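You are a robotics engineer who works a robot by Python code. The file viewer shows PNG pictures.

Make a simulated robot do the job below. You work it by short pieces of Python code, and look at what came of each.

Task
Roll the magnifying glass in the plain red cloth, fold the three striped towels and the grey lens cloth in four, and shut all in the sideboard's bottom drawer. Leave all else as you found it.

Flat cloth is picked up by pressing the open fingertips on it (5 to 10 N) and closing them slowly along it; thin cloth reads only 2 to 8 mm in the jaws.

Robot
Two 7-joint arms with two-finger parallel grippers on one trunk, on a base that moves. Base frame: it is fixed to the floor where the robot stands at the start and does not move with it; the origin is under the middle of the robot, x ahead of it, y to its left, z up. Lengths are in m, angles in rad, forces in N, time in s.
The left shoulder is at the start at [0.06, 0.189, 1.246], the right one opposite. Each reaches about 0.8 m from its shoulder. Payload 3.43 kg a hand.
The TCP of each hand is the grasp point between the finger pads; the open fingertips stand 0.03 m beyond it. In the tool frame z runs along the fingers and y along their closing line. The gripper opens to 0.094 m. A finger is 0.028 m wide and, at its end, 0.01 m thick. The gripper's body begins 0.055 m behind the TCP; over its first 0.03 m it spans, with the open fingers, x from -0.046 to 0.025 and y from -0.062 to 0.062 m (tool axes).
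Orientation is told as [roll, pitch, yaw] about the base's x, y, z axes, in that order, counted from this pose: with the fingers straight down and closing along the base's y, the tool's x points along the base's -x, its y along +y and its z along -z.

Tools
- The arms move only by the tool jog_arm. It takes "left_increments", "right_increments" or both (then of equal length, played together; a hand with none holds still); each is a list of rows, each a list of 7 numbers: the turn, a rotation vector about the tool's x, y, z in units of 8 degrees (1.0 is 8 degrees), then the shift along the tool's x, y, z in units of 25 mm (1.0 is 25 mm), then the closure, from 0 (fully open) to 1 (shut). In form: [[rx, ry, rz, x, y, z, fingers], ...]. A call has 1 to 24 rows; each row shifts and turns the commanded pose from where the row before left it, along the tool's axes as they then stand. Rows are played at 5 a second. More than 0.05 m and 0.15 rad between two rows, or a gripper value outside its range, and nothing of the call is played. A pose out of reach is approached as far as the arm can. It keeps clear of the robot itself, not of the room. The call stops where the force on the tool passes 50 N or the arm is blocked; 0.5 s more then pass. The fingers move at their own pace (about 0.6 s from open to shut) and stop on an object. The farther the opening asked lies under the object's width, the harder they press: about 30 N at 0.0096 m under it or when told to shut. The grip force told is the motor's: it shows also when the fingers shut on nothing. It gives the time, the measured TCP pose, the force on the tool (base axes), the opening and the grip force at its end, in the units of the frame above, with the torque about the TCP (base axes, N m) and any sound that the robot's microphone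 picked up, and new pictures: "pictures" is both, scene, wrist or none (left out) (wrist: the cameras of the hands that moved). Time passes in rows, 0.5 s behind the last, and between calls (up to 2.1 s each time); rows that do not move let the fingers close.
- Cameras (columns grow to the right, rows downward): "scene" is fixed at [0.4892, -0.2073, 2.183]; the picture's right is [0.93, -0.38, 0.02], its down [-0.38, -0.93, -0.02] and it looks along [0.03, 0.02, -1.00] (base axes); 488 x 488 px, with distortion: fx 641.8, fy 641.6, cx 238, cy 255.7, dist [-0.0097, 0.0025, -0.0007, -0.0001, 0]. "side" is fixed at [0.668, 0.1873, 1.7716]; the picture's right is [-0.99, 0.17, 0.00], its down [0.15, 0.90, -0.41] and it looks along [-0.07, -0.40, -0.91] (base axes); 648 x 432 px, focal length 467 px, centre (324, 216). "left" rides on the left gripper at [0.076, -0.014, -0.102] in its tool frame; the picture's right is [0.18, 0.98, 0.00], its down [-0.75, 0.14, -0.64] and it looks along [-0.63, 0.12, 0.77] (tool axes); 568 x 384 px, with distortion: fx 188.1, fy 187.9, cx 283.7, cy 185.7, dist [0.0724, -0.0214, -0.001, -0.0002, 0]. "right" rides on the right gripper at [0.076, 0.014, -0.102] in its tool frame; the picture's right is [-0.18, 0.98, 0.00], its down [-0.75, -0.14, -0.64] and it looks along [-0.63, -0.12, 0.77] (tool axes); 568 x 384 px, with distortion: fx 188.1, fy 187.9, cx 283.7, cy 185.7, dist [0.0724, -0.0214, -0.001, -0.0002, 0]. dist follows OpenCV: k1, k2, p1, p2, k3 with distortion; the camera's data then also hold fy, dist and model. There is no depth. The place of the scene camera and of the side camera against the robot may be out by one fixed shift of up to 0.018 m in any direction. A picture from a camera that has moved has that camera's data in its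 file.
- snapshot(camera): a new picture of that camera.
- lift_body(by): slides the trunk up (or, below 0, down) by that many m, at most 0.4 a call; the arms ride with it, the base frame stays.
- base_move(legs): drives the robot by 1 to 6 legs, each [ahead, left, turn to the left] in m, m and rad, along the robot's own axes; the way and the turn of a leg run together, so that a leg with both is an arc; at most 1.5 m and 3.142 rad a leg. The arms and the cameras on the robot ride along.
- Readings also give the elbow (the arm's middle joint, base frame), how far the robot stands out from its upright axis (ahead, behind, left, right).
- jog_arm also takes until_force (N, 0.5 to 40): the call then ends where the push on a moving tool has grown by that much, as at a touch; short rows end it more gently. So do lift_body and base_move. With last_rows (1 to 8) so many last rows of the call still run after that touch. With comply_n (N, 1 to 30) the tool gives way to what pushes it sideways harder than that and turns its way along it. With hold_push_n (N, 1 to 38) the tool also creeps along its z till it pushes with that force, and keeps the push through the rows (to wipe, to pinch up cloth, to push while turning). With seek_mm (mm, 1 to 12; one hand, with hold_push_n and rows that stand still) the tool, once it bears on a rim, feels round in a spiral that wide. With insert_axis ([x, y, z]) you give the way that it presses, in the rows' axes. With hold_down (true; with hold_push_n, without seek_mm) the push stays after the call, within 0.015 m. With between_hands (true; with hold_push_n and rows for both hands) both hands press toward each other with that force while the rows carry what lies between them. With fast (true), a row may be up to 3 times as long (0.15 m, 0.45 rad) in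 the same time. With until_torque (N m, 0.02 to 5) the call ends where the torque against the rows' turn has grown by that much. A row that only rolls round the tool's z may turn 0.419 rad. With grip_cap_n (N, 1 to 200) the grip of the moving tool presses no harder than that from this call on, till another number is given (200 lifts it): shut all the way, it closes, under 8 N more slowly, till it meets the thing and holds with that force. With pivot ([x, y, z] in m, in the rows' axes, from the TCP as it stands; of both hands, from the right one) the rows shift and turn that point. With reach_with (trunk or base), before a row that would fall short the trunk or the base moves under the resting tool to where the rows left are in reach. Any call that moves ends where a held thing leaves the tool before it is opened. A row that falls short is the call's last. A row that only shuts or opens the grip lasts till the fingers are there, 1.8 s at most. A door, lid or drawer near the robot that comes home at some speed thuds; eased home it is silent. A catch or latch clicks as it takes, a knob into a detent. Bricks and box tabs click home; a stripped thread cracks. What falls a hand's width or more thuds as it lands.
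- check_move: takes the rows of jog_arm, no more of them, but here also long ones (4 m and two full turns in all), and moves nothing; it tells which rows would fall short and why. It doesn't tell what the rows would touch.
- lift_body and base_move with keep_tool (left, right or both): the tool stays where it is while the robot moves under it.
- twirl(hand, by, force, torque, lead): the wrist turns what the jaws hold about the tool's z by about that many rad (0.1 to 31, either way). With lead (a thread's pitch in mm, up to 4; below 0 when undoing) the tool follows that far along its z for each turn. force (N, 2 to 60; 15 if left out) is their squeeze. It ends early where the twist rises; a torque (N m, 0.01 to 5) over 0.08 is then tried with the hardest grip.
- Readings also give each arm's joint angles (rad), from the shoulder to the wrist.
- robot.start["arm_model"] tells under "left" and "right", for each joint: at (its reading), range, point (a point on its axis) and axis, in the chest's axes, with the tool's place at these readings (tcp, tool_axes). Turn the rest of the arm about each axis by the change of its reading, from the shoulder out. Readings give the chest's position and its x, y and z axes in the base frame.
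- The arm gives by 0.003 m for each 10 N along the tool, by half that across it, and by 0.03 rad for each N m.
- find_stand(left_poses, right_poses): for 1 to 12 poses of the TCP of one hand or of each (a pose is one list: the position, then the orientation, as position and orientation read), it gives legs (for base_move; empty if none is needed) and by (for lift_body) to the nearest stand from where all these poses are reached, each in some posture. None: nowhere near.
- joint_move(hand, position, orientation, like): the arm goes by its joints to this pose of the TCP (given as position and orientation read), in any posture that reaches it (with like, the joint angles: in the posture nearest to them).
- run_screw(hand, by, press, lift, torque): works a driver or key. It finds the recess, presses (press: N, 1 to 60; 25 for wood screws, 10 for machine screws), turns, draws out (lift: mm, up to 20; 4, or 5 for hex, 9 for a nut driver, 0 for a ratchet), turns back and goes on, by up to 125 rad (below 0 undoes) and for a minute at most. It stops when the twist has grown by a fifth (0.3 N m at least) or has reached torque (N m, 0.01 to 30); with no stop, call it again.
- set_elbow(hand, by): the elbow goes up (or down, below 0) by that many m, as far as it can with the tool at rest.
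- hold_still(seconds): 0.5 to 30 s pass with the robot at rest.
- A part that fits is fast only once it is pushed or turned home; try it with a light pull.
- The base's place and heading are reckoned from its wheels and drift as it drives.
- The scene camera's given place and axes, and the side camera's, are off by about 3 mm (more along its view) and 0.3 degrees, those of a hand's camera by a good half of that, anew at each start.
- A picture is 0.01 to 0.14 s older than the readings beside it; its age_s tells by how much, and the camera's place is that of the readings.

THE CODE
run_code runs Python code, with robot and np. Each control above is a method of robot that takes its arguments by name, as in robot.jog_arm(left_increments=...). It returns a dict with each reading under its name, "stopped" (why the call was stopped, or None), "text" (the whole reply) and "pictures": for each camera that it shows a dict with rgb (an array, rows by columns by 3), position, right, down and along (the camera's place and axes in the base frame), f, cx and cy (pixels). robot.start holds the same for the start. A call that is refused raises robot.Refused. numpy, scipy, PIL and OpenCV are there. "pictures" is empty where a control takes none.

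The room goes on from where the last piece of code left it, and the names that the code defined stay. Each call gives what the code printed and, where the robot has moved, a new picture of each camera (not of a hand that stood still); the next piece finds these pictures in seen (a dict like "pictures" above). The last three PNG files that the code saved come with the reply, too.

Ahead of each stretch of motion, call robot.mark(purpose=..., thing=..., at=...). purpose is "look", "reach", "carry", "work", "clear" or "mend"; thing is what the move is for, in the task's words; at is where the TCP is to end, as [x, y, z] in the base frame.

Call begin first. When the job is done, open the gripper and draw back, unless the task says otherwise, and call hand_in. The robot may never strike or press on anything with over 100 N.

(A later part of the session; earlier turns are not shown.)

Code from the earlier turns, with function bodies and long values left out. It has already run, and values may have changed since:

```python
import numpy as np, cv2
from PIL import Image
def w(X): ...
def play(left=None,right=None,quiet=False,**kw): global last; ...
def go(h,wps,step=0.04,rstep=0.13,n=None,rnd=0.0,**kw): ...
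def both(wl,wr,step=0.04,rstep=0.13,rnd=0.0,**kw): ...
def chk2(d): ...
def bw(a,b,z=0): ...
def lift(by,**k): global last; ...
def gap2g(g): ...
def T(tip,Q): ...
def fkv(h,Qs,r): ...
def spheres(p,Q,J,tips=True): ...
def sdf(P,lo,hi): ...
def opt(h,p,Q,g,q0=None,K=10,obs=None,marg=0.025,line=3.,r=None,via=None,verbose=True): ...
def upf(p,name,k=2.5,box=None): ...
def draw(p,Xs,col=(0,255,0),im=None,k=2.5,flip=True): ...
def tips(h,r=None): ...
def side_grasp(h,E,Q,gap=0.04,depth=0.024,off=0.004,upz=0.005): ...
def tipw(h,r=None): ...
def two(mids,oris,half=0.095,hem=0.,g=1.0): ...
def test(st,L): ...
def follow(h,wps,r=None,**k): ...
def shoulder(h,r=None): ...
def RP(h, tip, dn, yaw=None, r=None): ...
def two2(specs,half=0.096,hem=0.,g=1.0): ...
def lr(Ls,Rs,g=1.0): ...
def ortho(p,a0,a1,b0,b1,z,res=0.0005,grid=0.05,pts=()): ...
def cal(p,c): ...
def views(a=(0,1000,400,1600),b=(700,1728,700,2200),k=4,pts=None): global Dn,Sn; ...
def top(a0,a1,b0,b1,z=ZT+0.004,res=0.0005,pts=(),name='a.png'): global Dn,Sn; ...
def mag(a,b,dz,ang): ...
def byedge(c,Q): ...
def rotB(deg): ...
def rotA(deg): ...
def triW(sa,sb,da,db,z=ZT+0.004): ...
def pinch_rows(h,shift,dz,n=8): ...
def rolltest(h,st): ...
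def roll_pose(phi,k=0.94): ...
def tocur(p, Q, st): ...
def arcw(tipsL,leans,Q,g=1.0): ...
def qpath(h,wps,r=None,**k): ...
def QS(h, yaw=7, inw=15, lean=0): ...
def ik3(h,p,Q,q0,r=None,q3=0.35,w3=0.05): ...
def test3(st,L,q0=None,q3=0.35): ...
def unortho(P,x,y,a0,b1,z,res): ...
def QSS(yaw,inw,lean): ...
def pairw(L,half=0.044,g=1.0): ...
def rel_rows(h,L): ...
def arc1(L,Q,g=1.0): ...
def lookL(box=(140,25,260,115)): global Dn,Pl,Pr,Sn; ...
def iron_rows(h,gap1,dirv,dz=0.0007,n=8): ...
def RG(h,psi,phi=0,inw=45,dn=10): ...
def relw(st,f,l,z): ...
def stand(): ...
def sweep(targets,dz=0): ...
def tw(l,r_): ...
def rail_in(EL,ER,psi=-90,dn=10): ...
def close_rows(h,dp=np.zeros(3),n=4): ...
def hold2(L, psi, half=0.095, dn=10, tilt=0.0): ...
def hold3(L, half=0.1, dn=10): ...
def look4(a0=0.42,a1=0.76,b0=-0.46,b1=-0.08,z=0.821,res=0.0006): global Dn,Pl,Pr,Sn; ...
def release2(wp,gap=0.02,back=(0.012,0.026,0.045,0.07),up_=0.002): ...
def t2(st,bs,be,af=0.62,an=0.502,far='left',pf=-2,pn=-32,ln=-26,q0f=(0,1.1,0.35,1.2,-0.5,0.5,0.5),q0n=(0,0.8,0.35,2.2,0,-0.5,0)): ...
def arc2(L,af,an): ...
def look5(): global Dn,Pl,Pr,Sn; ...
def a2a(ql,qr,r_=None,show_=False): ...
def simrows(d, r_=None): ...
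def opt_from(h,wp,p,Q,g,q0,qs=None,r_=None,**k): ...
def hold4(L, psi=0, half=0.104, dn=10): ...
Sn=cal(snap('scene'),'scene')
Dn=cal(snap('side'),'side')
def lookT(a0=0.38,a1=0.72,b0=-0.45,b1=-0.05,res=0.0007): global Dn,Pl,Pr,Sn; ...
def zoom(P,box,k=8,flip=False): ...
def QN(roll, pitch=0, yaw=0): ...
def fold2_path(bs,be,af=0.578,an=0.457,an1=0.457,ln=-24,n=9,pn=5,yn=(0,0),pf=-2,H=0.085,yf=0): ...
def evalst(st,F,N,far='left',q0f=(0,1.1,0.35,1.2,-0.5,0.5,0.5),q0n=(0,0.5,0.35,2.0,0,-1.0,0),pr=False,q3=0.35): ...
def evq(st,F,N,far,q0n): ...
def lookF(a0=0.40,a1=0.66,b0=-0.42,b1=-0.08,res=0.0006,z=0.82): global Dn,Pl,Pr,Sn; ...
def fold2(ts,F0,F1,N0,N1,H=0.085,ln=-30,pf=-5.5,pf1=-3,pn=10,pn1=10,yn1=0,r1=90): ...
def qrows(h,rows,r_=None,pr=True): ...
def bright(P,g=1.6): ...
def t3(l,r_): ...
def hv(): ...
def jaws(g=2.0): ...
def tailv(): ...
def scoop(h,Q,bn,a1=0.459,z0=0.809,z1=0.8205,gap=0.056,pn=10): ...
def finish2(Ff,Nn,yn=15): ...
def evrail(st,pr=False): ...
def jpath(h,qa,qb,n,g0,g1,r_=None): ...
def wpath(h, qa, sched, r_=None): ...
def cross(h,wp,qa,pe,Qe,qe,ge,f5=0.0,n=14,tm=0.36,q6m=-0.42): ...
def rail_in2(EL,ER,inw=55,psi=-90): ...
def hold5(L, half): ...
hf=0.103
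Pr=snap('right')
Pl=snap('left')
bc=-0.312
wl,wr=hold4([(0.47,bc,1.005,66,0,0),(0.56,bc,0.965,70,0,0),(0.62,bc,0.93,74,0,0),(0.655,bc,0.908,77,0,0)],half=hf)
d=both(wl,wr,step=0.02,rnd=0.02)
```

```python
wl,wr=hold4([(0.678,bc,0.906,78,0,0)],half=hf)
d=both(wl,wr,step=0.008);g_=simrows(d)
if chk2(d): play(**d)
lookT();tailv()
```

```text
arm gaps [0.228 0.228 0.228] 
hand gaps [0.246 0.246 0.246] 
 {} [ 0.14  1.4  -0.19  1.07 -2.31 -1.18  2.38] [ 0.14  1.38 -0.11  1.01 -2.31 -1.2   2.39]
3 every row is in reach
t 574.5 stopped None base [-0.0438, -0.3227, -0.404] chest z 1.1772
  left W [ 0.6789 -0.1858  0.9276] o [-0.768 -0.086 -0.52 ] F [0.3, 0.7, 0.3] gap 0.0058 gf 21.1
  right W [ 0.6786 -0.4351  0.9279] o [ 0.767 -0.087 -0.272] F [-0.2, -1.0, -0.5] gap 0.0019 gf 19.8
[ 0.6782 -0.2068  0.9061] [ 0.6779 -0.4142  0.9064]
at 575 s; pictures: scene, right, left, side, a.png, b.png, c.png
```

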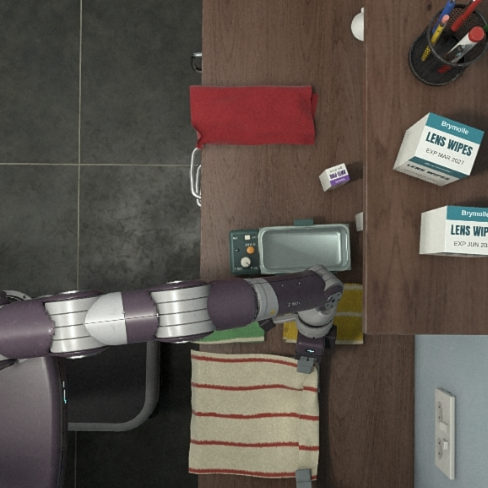

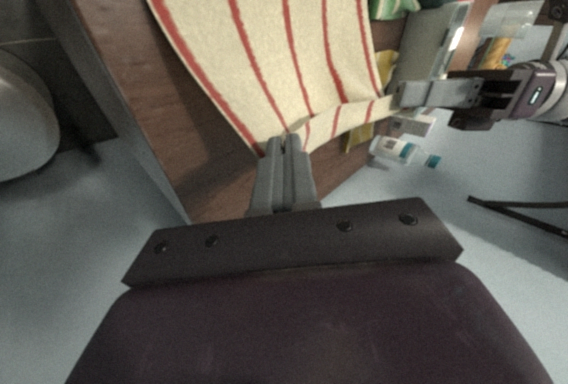

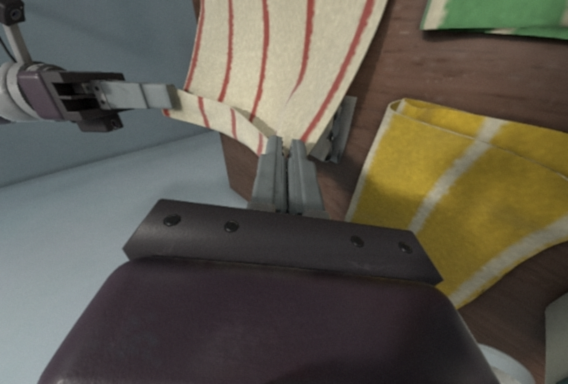

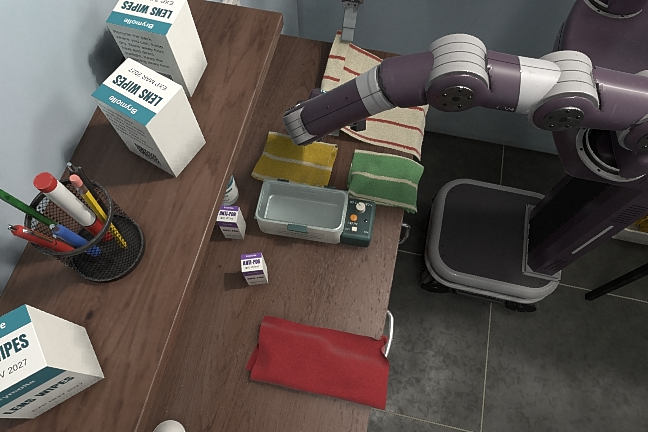

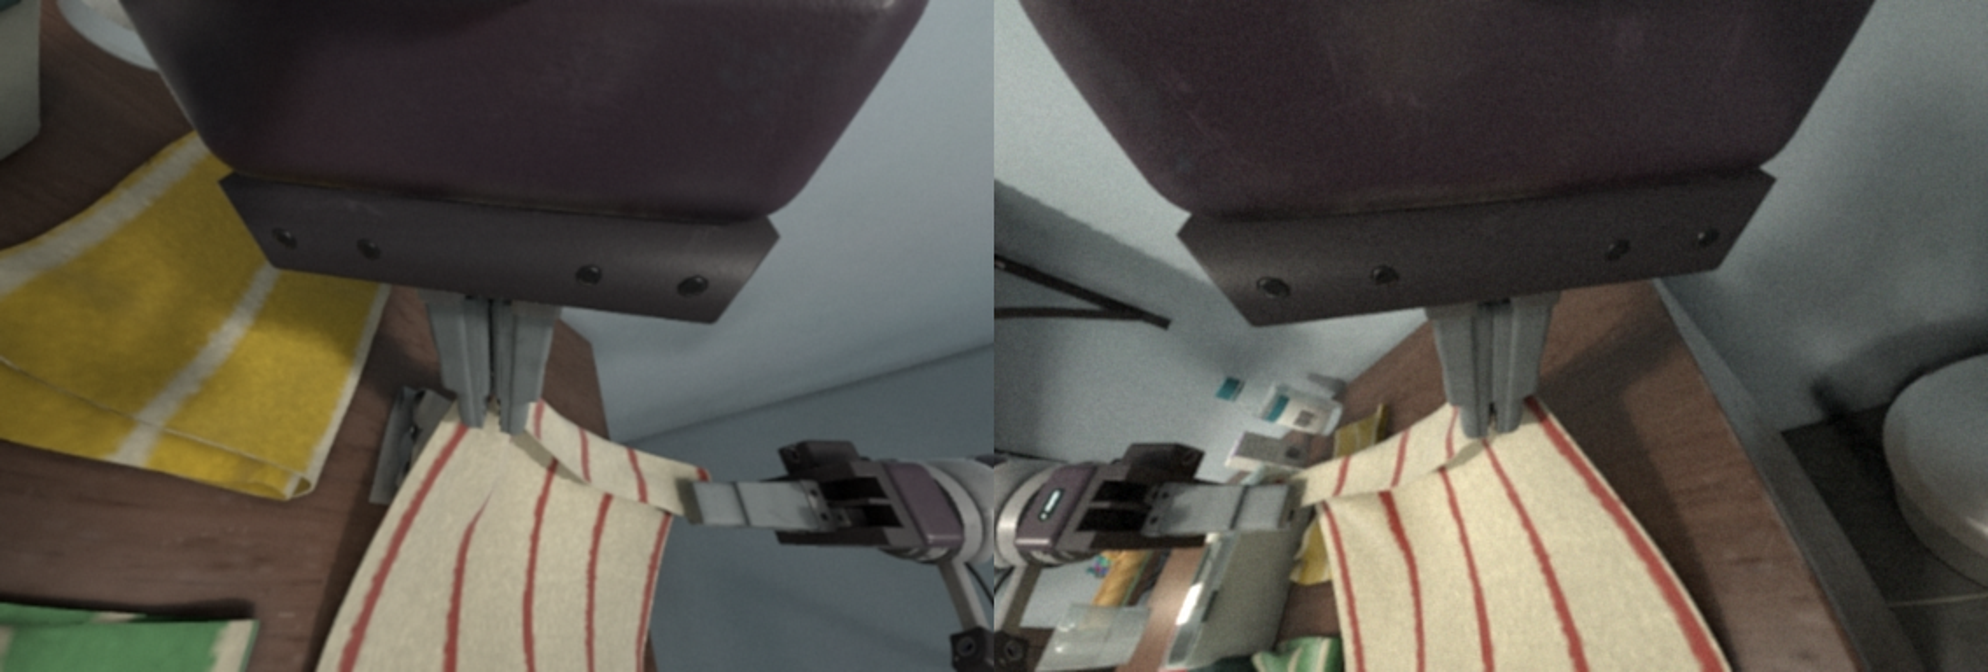

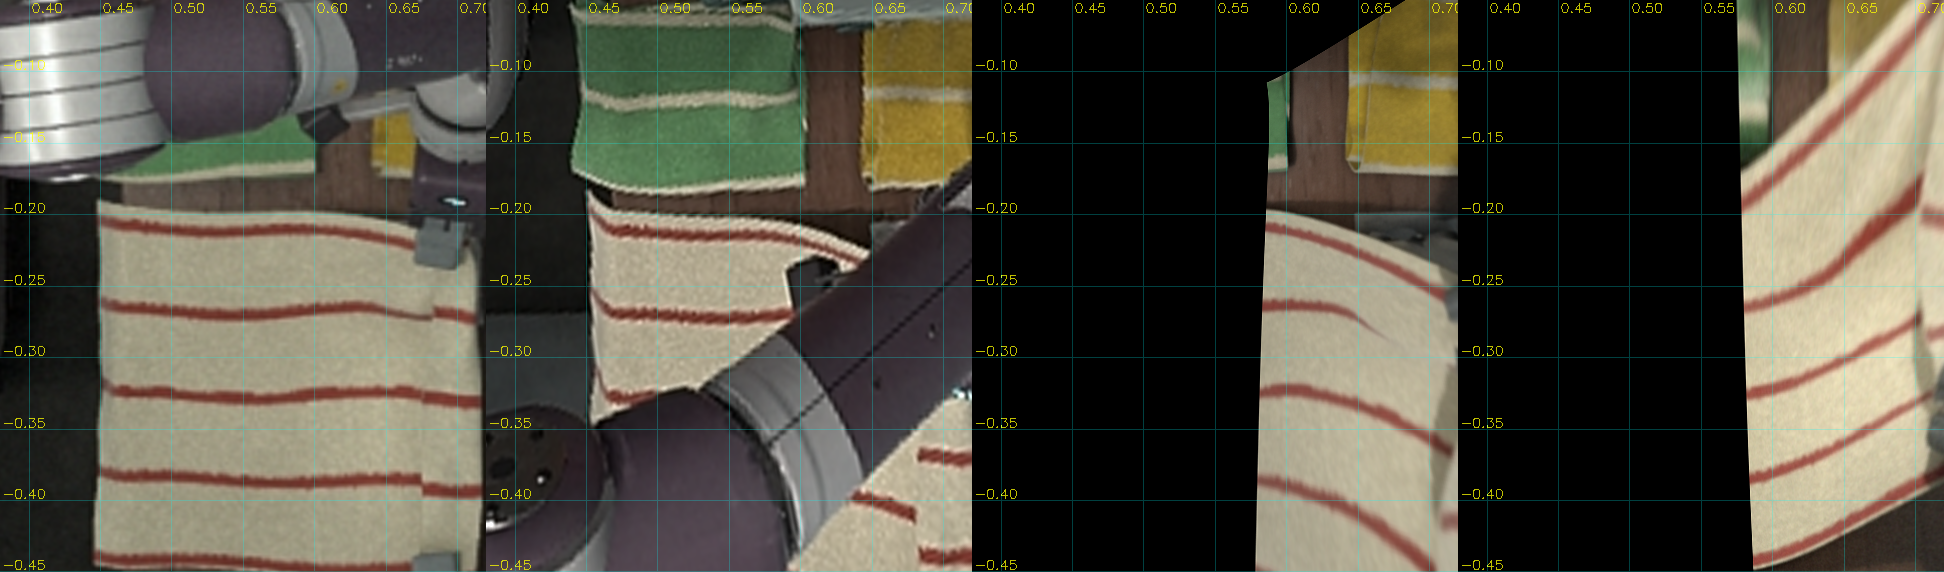

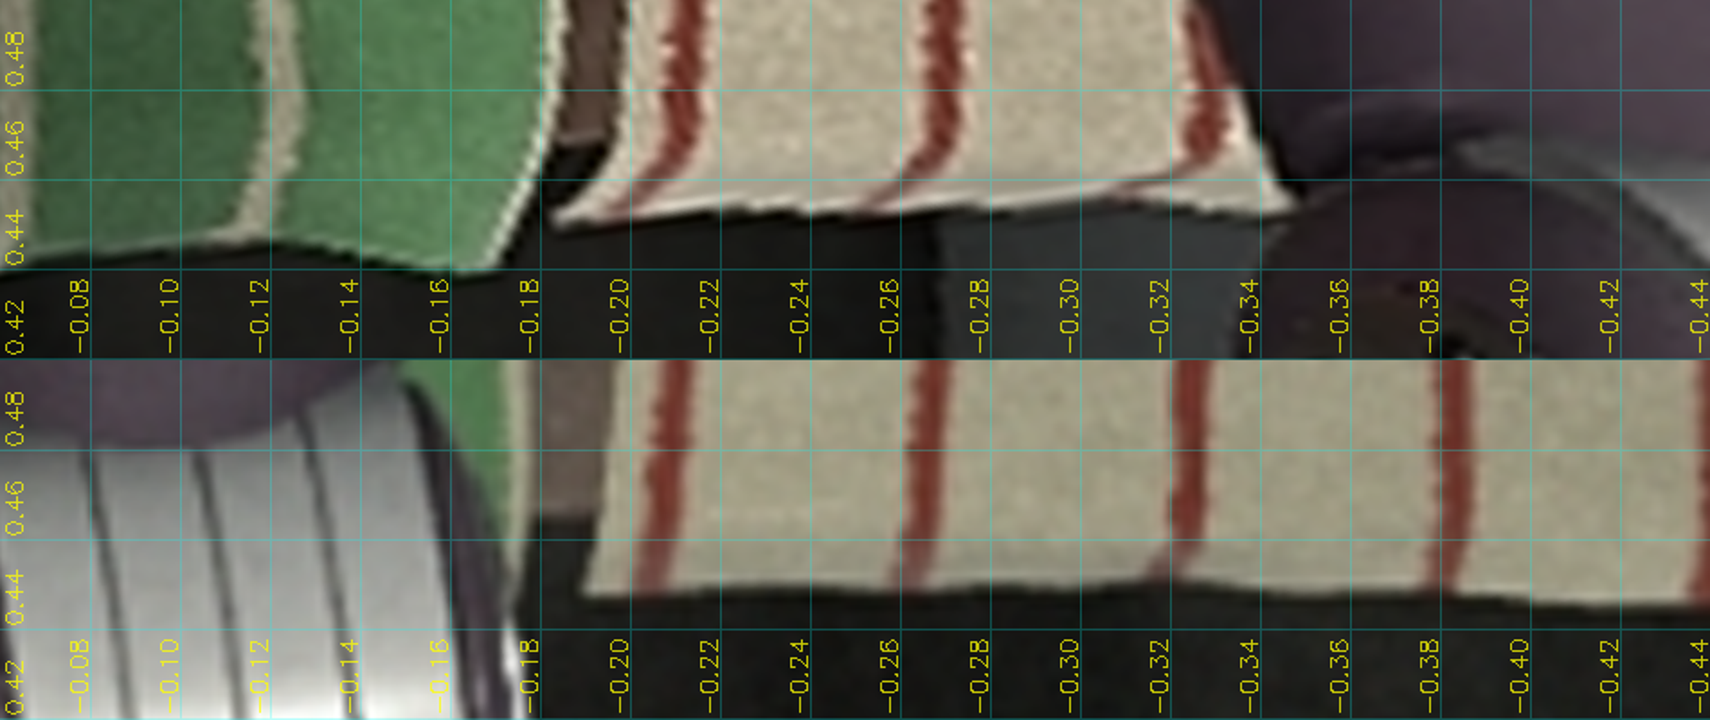

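```python
import linecache
robot.mark(purpose='work',thing='beige striped towel',at=[float(x) for x in bw(0.446,-0.324,0.855)])
wl,wr=hold4([(0.681,-0.313,0.912,78,0,0),(0.652,-0.315,0.928,78,0,0),(0.61,-0.318,0.938,79,0,0),(0.55,-0.321,0.925,81,0,0),(0.495,-0.324,0.885,83,0,0),(0.470,-0.325,0.860,84,0,0)],half=hf)
d=both(wl,wr,step=0.02);print(len(d['left']));simrows(d)
c=robot.check_move(left_increments=d['left'],right_increments=d['right'])['text'];print(c[:300])
if 'would fall short' not in c: play(**d);lookT(res=0.0006,a0=0.40,a1=0.68,b0=-0.49,b1=-0.15)
```

```text
13
arm gaps [0.228 0.228 0.228 0.228 0.228 0.228 0.228 0.228 0.228 0.228 0.228 0.228
 0.228] 
hand gaps [0.246 0.246 0.247 0.246 0.246 0.246 0.246 0.246 0.246 0.246 0.246 0.246
 0.246] 
 {} [ 0.18  1.01  0.14  1.89 -1.98 -0.81  1.72] [ 0.26  0.97  0.24  1.79 -2.09 -0.84  1.76]
every row is in reach
t 578.0 stopped None base [-0.0438, -0.3227, -0.404] chest z 1.1774
  left W [ 0.472  -0.2012  0.8826] o [-0.78   0.019 -0.518] F [0.2, 0.2, 0.0] gap 0.0058 gf 21.0
  right W [ 0.4722 -0.4494  0.8822] o [ 0.775  0.016 -0.279] F [0.2, -0.8, -0.5] gap 0.0019 gf 19.3
[ 0.469  -0.2221  0.8613] [ 0.4694 -0.4286  0.8608]
at 579 s; pictures: scene, right, left, side, a.png, b.png
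```

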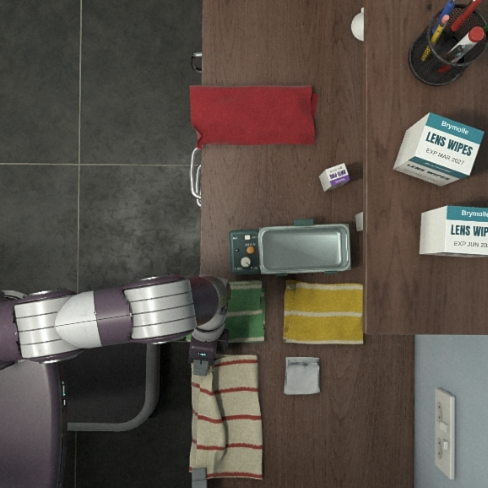

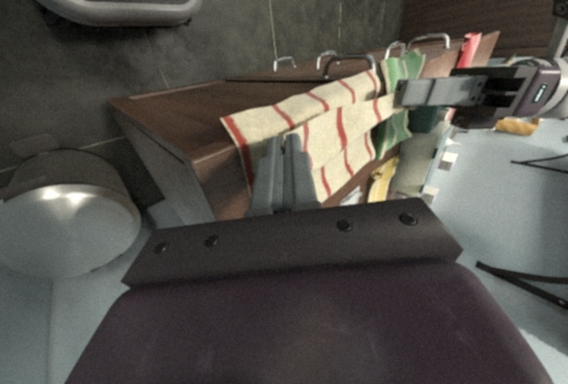

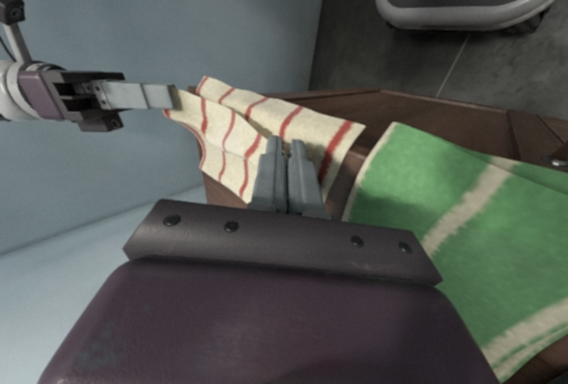

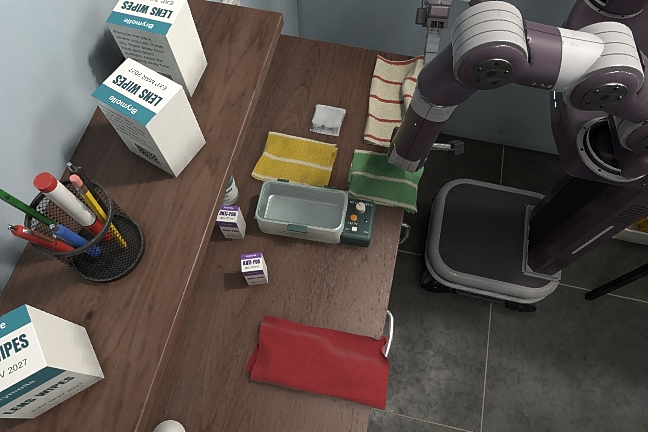

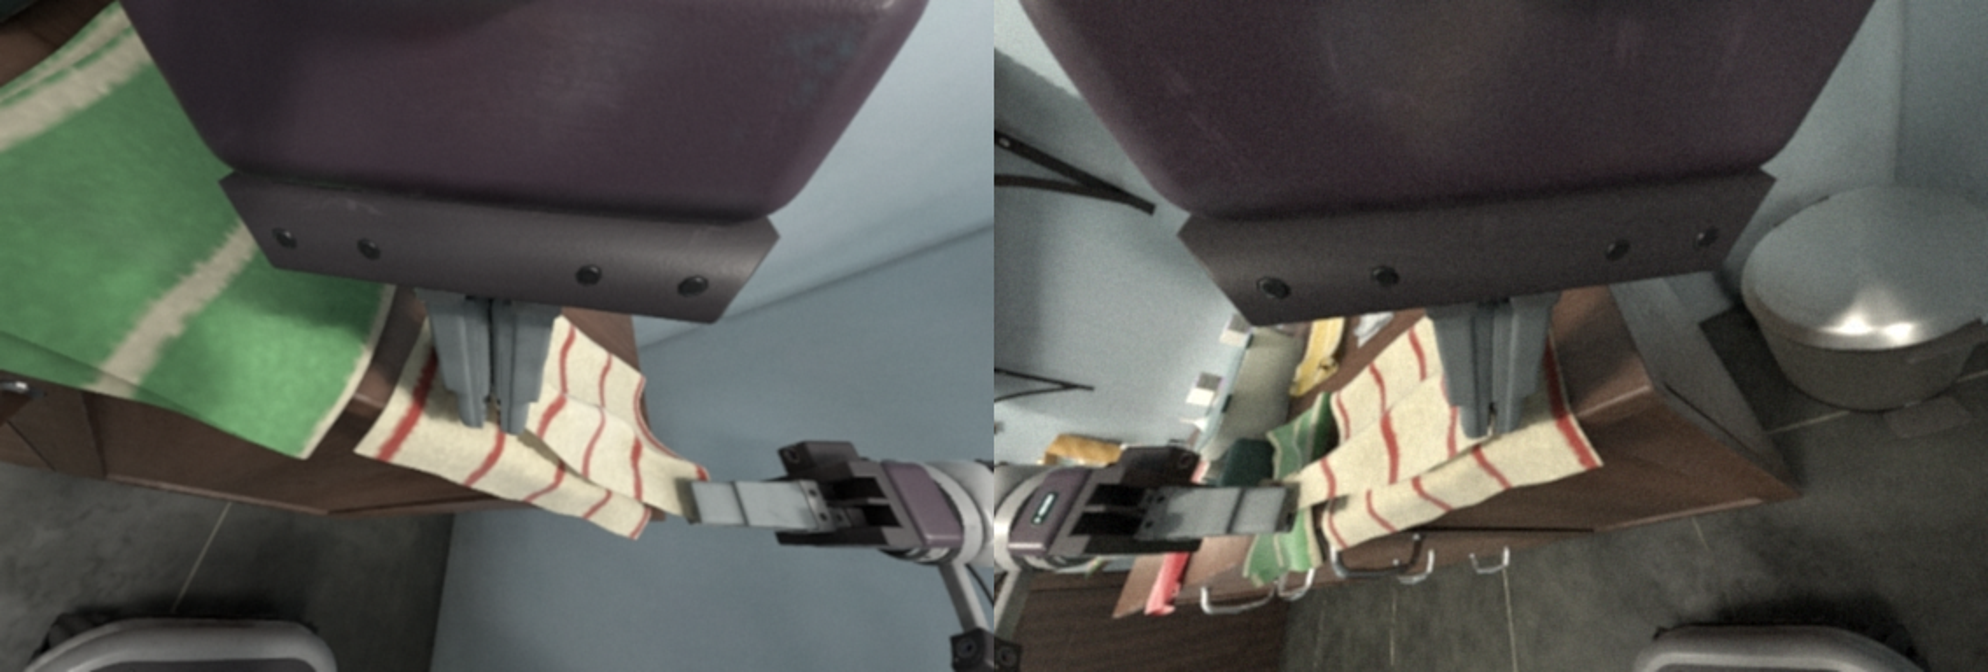

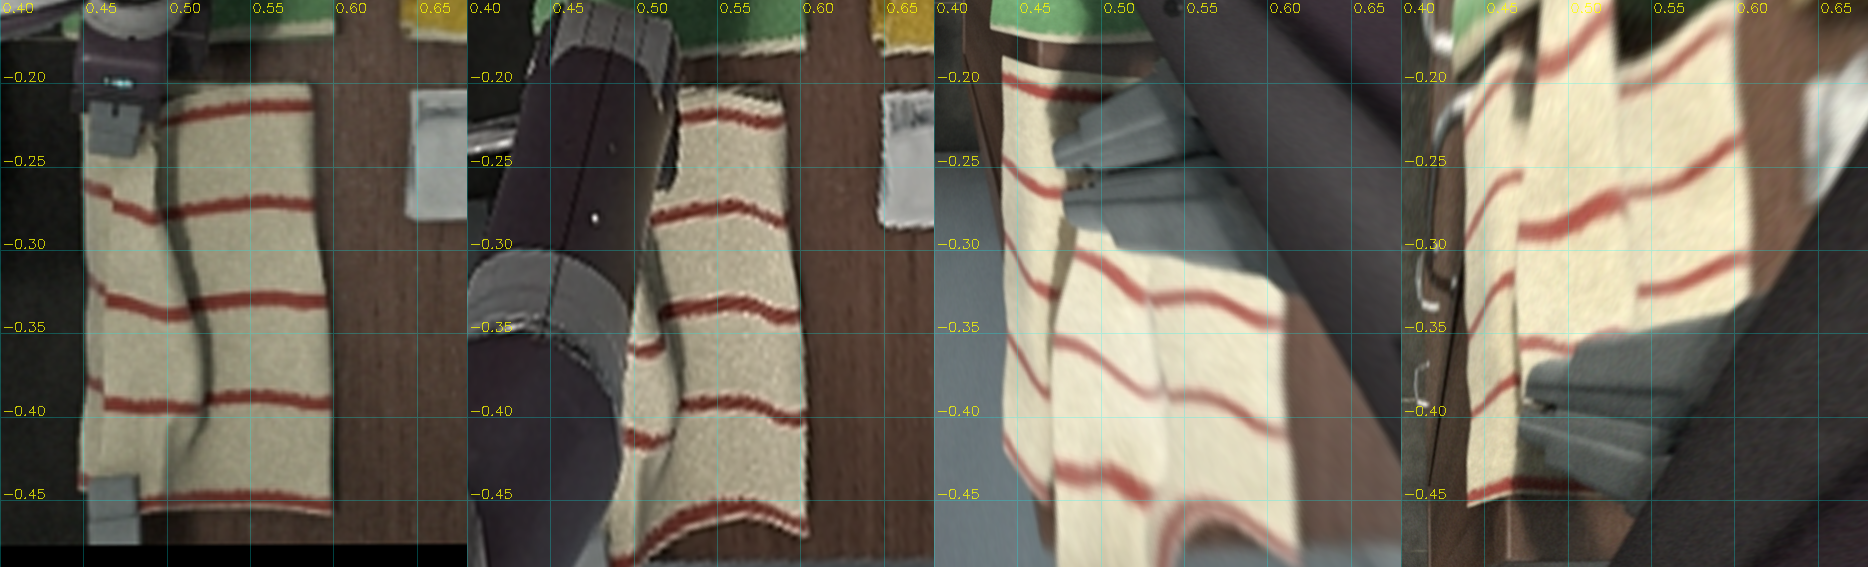

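```python
wl,wr=hold4([(0.453,-0.326,0.846,85,-0.001,0),(0.441,-0.326,0.835,85,-0.001,0)],half=hf)
d=both(wl,wr,step=0.012);simrows(d)
if chk2(d): play(**d);lookT(res=0.0006,a0=0.40,a1=0.68,b0=-0.49,b1=-0.15)
```

```text
arm gaps [0.228 0.228 0.228 0.228] 
hand gaps [0.247 0.247 0.246 0.246] 
 {'lsb': 0.039} [ 0.19  1.04  0.23  1.89 -1.9  -0.78  1.6 ] [ 0.28  1.    0.31  1.79 -2.04 -0.8   1.67]
4 every row is in reach
t 580.0 stopped None base [-0.0438, -0.3227, -0.404] chest z 1.1774
  left W [ 0.4436 -0.2021  0.8557] o [-0.782  0.035 -0.525] F [0.5, 0.3, 0.1] gap 0.0058 gf 21.4
  right W [ 0.4453 -0.4497  0.8564] o [ 0.786  0.036 -0.269] F [0.1, -1.0, -0.6] gap 0.0019 gf 19.6
[ 0.4402 -0.223   0.8344] [ 0.4418 -0.4288  0.8352]
at 583 s; pictures: scene, right, left, side, a.png, b.png
```

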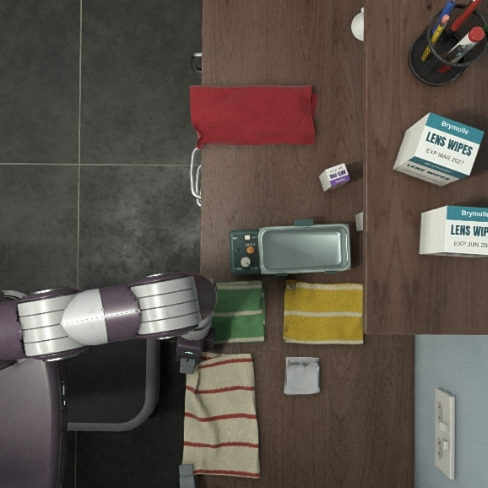

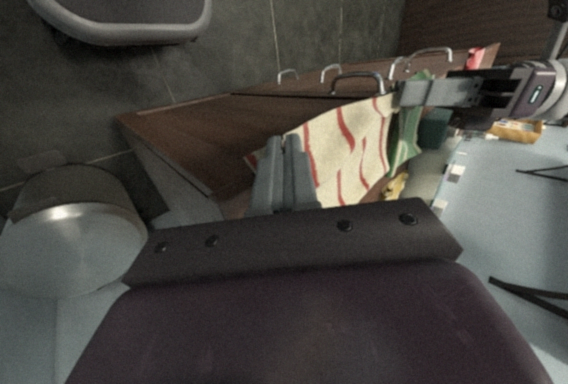

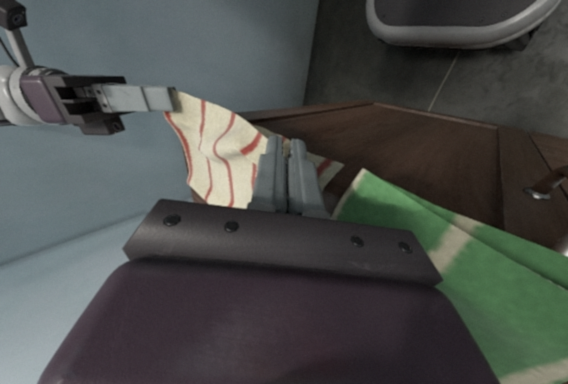

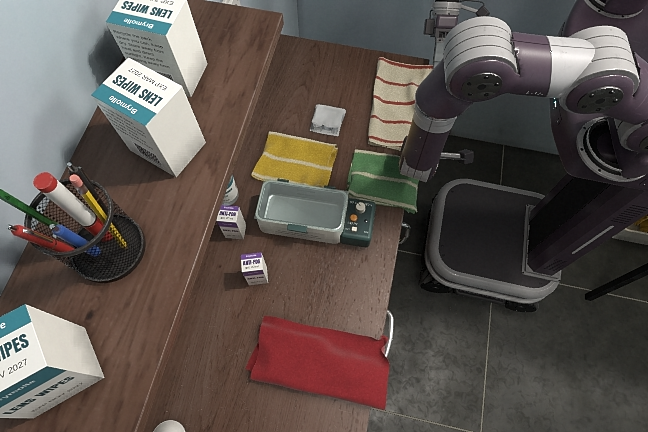

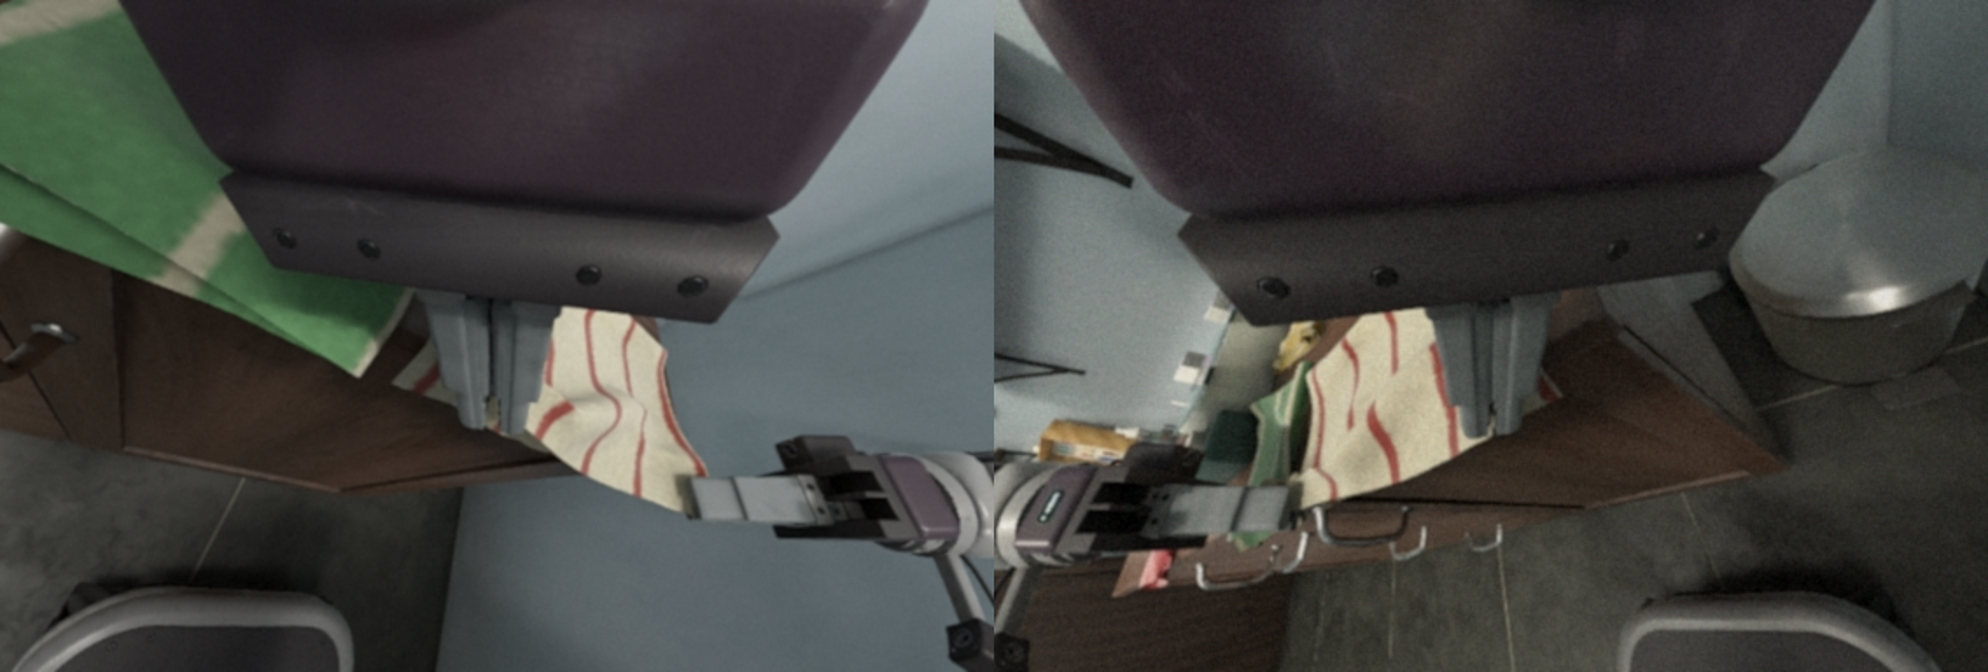

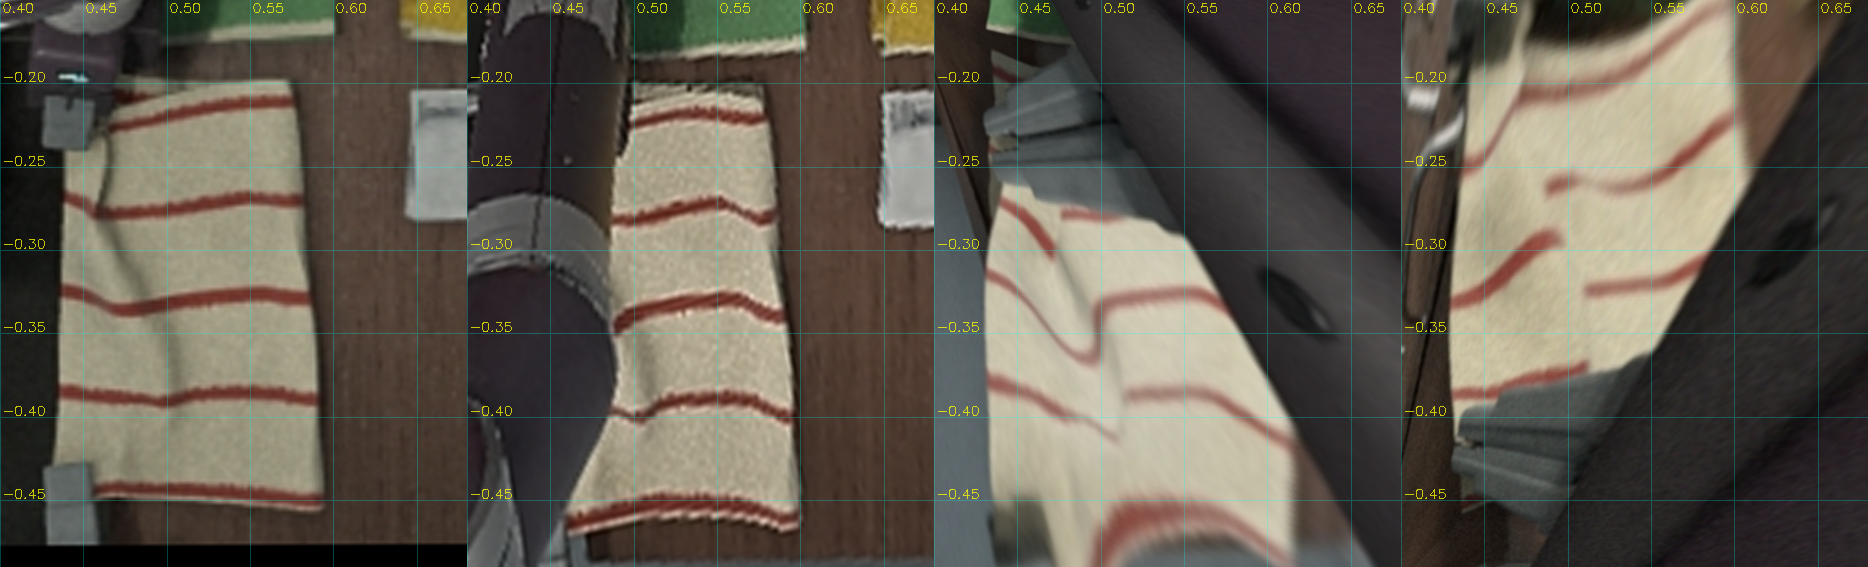

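```python
Image.fromarray(np.hstack([zoom(bright(Pl,1.3),(160,70,380,220),k=5),zoom(bright(Pr,1.2),(290,60,430,210),k=5)])).save('a.png')
Image.fromarray(zoom(bright(Sn,1.3),(170,335,280,488),k=7)).save('b.png')
```

```text
at 583 s; pictures: a.png, b.png
```

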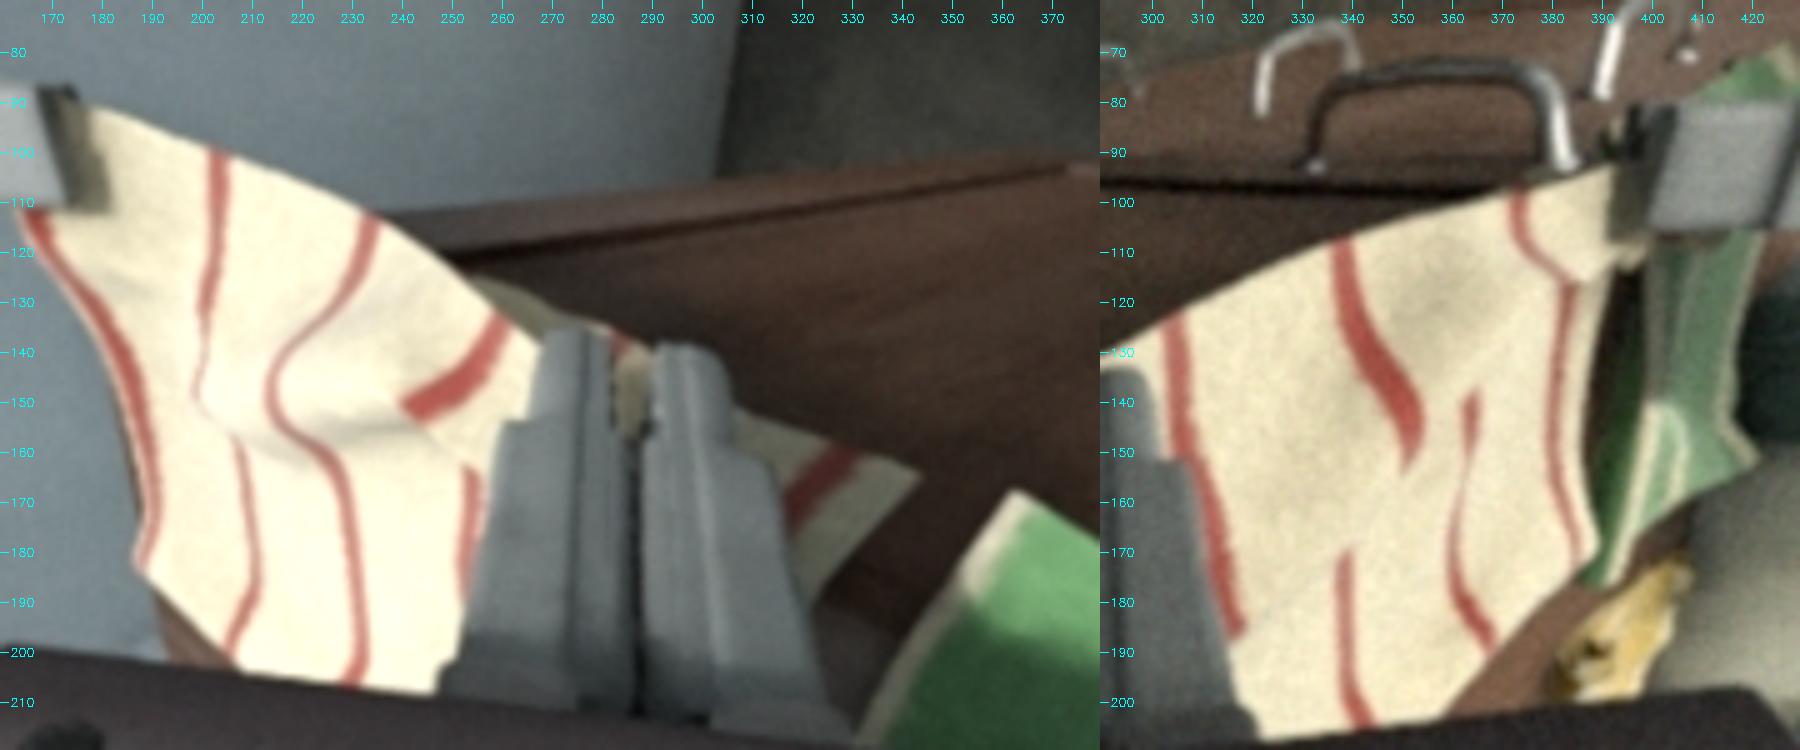

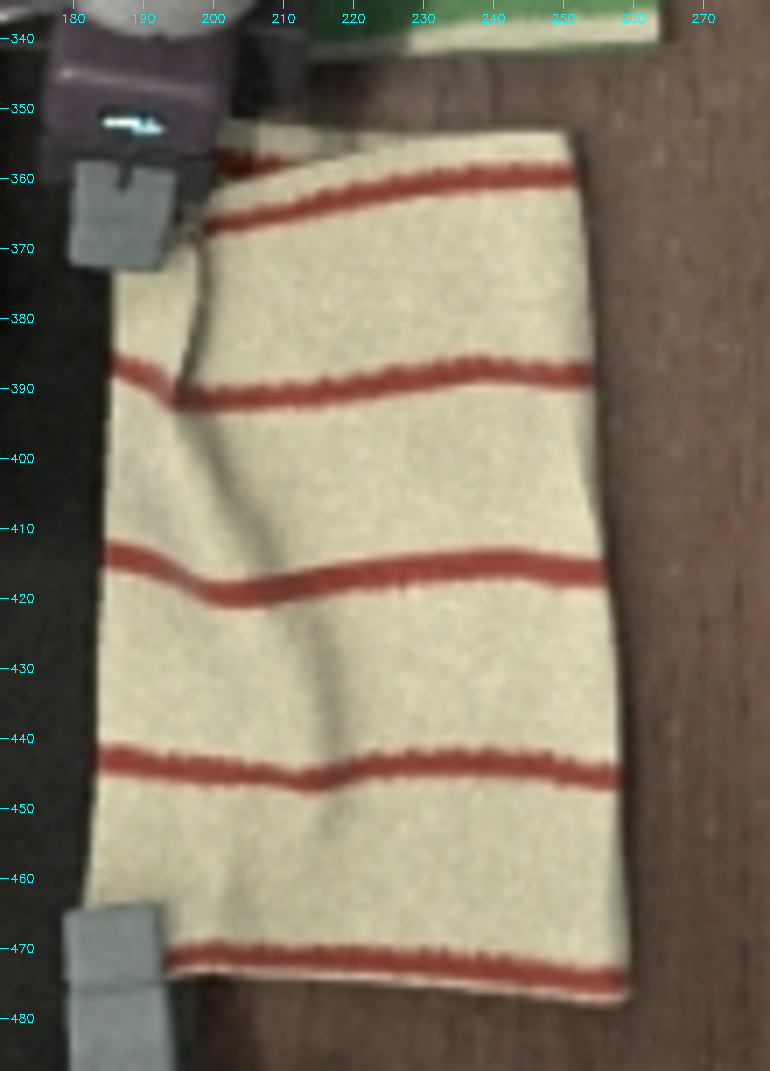

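```python
Ql=RG('left',0,85)
robot.mark(purpose='mend',thing='beige striped towel',at=[float(x) for x in T((0.478,-0.226,0.842),Ql)])
Ll=[(T((0.455,-0.227,0.858),Ql),Ql,1.0),(T((0.492,-0.233,0.872),Ql),Ql,1.0),(T((0.487,-0.229,0.853),Ql),Ql,1.0),(T((0.476,-0.226,0.841),Ql),Ql,1.0)]
print([round(float(np.linalg.norm(w(x[0]+0.03*Ql[:,2])-tipw('right'))),4) for x in Ll])
go('left',Ll,step=0.014,rnd=0.008);lookT(res=0.0006,a0=0.40,a1=0.68,b0=-0.49,b1=-0.15)
```

```text
[0.2035, 0.2054, 0.2056, 0.2057]
t 585.4 stopped None base [-0.0438, -0.3227, -0.404] chest z 1.1774
  left W [ 0.4794 -0.205   0.8622] o [-0.782  0.037 -0.517] F [0.6, 0.2, 0.9] gap 0.0058 gf 20.7
[ 0.4761 -0.2259  0.8409] [ 0.4419 -0.4287  0.8354]
at 588 s; pictures: scene, left, side, a.png, b.png
```

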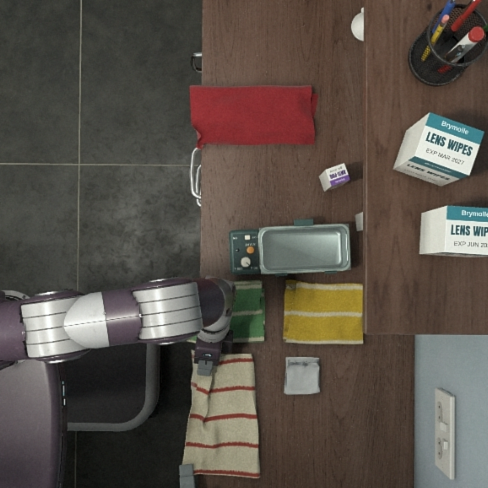

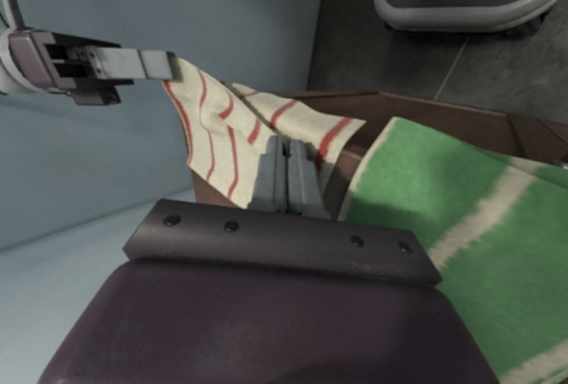

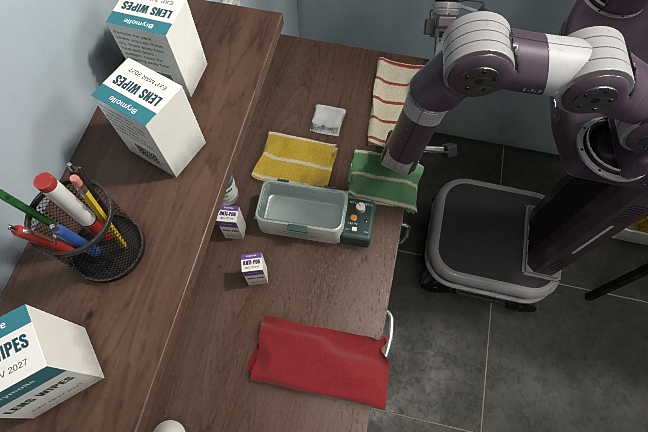

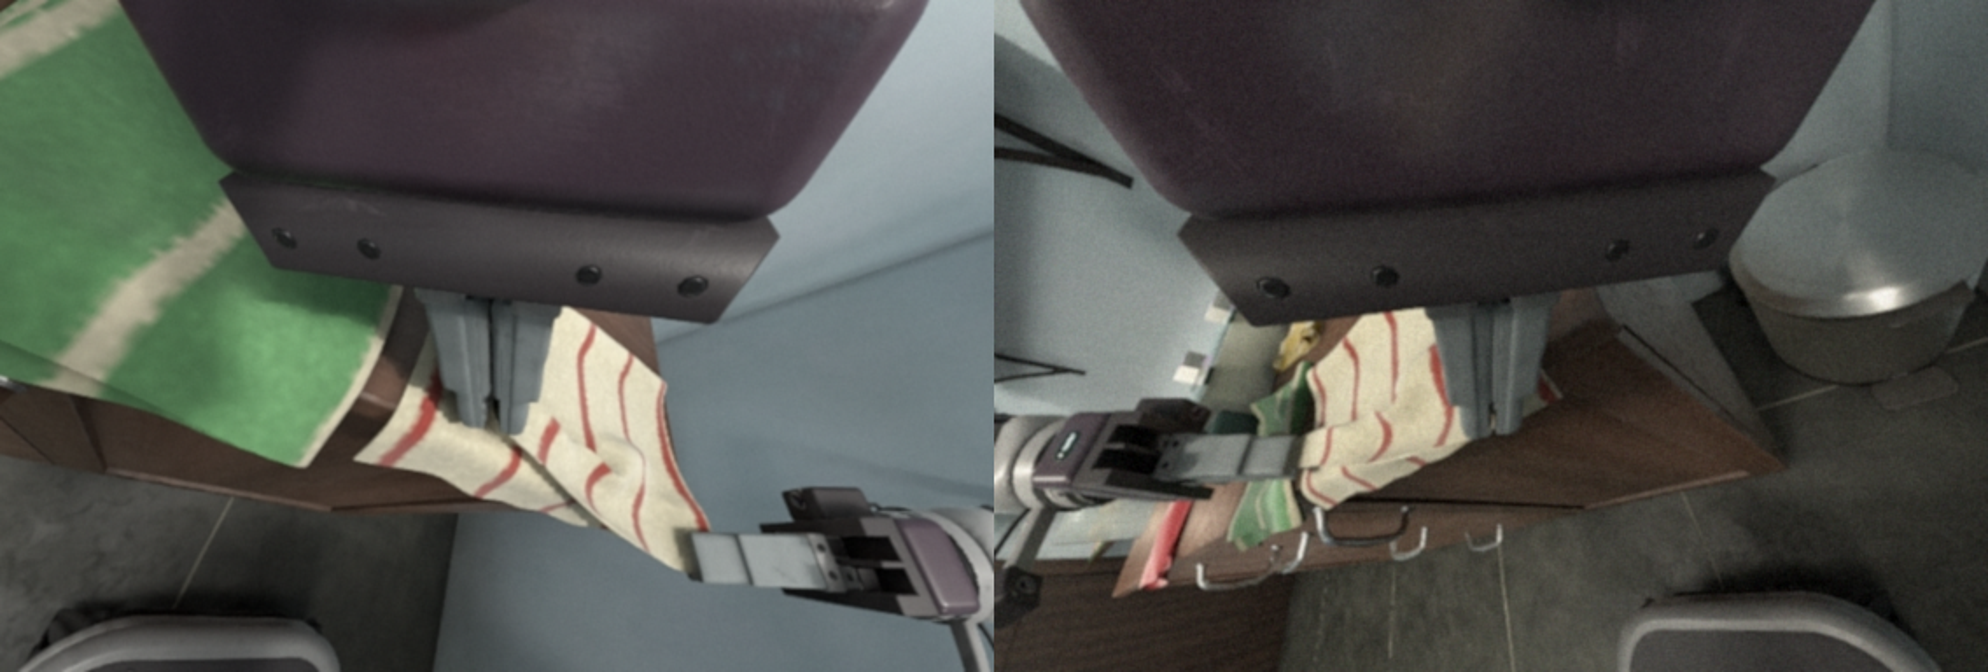

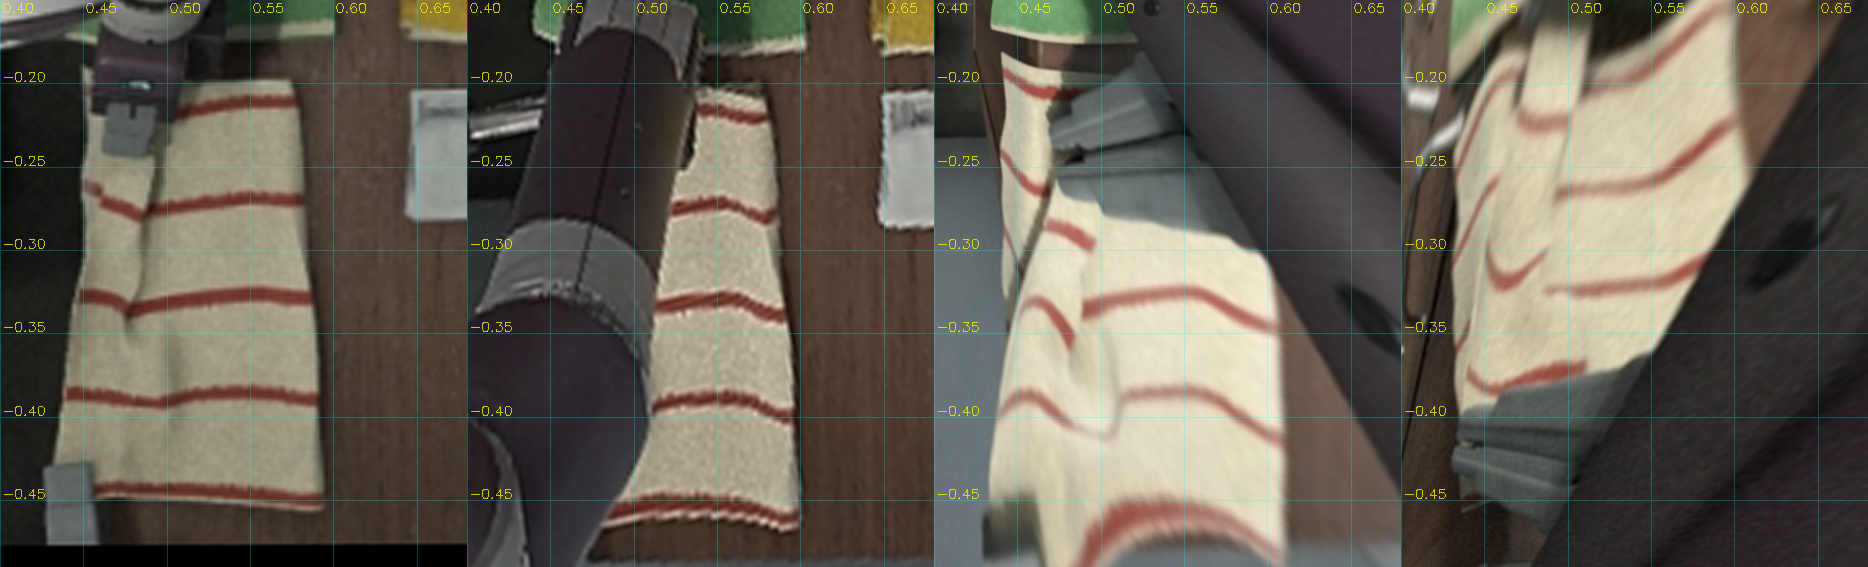

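```python
robot.mark(purpose='mend',thing='beige striped towel',at=[float(x) for x in bw(0.462,-0.325,0.86)])
P_=[(0.485,-0.325,0.878,84),(0.545,-0.323,0.925,81),(0.59,-0.321,0.941,80),(0.622,-0.32,0.938,79),(0.595,-0.321,0.936,80),(0.555,-0.322,0.922,81),(0.51,-0.324,0.886,83),(0.478,-0.325,0.857,84),(0.461,-0.325,0.840,85)]
wl,wr=hold4([(*x,0.017,0.0015 if i==len(P_)-1 else 0) for i,x in enumerate(P_)],half=0.1012)
d=both(wl,wr,step=0.022);print(len(d['left']));simrows(d)
if chk2(d): play(**d);lookT(res=0.0006,a0=0.40,a1=0.68,b0=-0.49,b1=-0.15)
```

```text
18
arm gaps [0.228 0.228 0.228 0.228 0.228 0.228 0.228 0.228 0.228 0.228 0.228 0.228
 0.228 0.228 0.228 0.228 0.228 0.228] 
hand gaps [0.245 0.245 0.245 0.245 0.245 0.245 0.245 0.245 0.245 0.245 0.245 0.245
 0.245 0.245 0.245 0.245 0.245 0.245] 
 {'lsb': 0.045} [ 0.17  1.07  0.17  1.78 -2.   -0.83  1.77] [ 0.27  0.99  0.32  1.79 -2.04 -0.8   1.68]
18 every row is in reach
t 593.0 stopped None base [-0.0437, -0.3227, -0.404] chest z 1.1774
  left W [ 0.4817 -0.2031  0.8629] o [-0.78   0.04  -0.522] F [0.6, 0.3, 0.1] gap 0.0058 gf 21.4
  right W [ 0.4472 -0.447   0.8593] o [ 0.784  0.042 -0.278] F [0.0, -0.9, -0.7] gap 0.0019 gf 20.0
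[ 0.4782 -0.2239  0.8416] [ 0.4438 -0.426   0.8381]
at 594 s; pictures: scene, right, side, a.png, b.png
```

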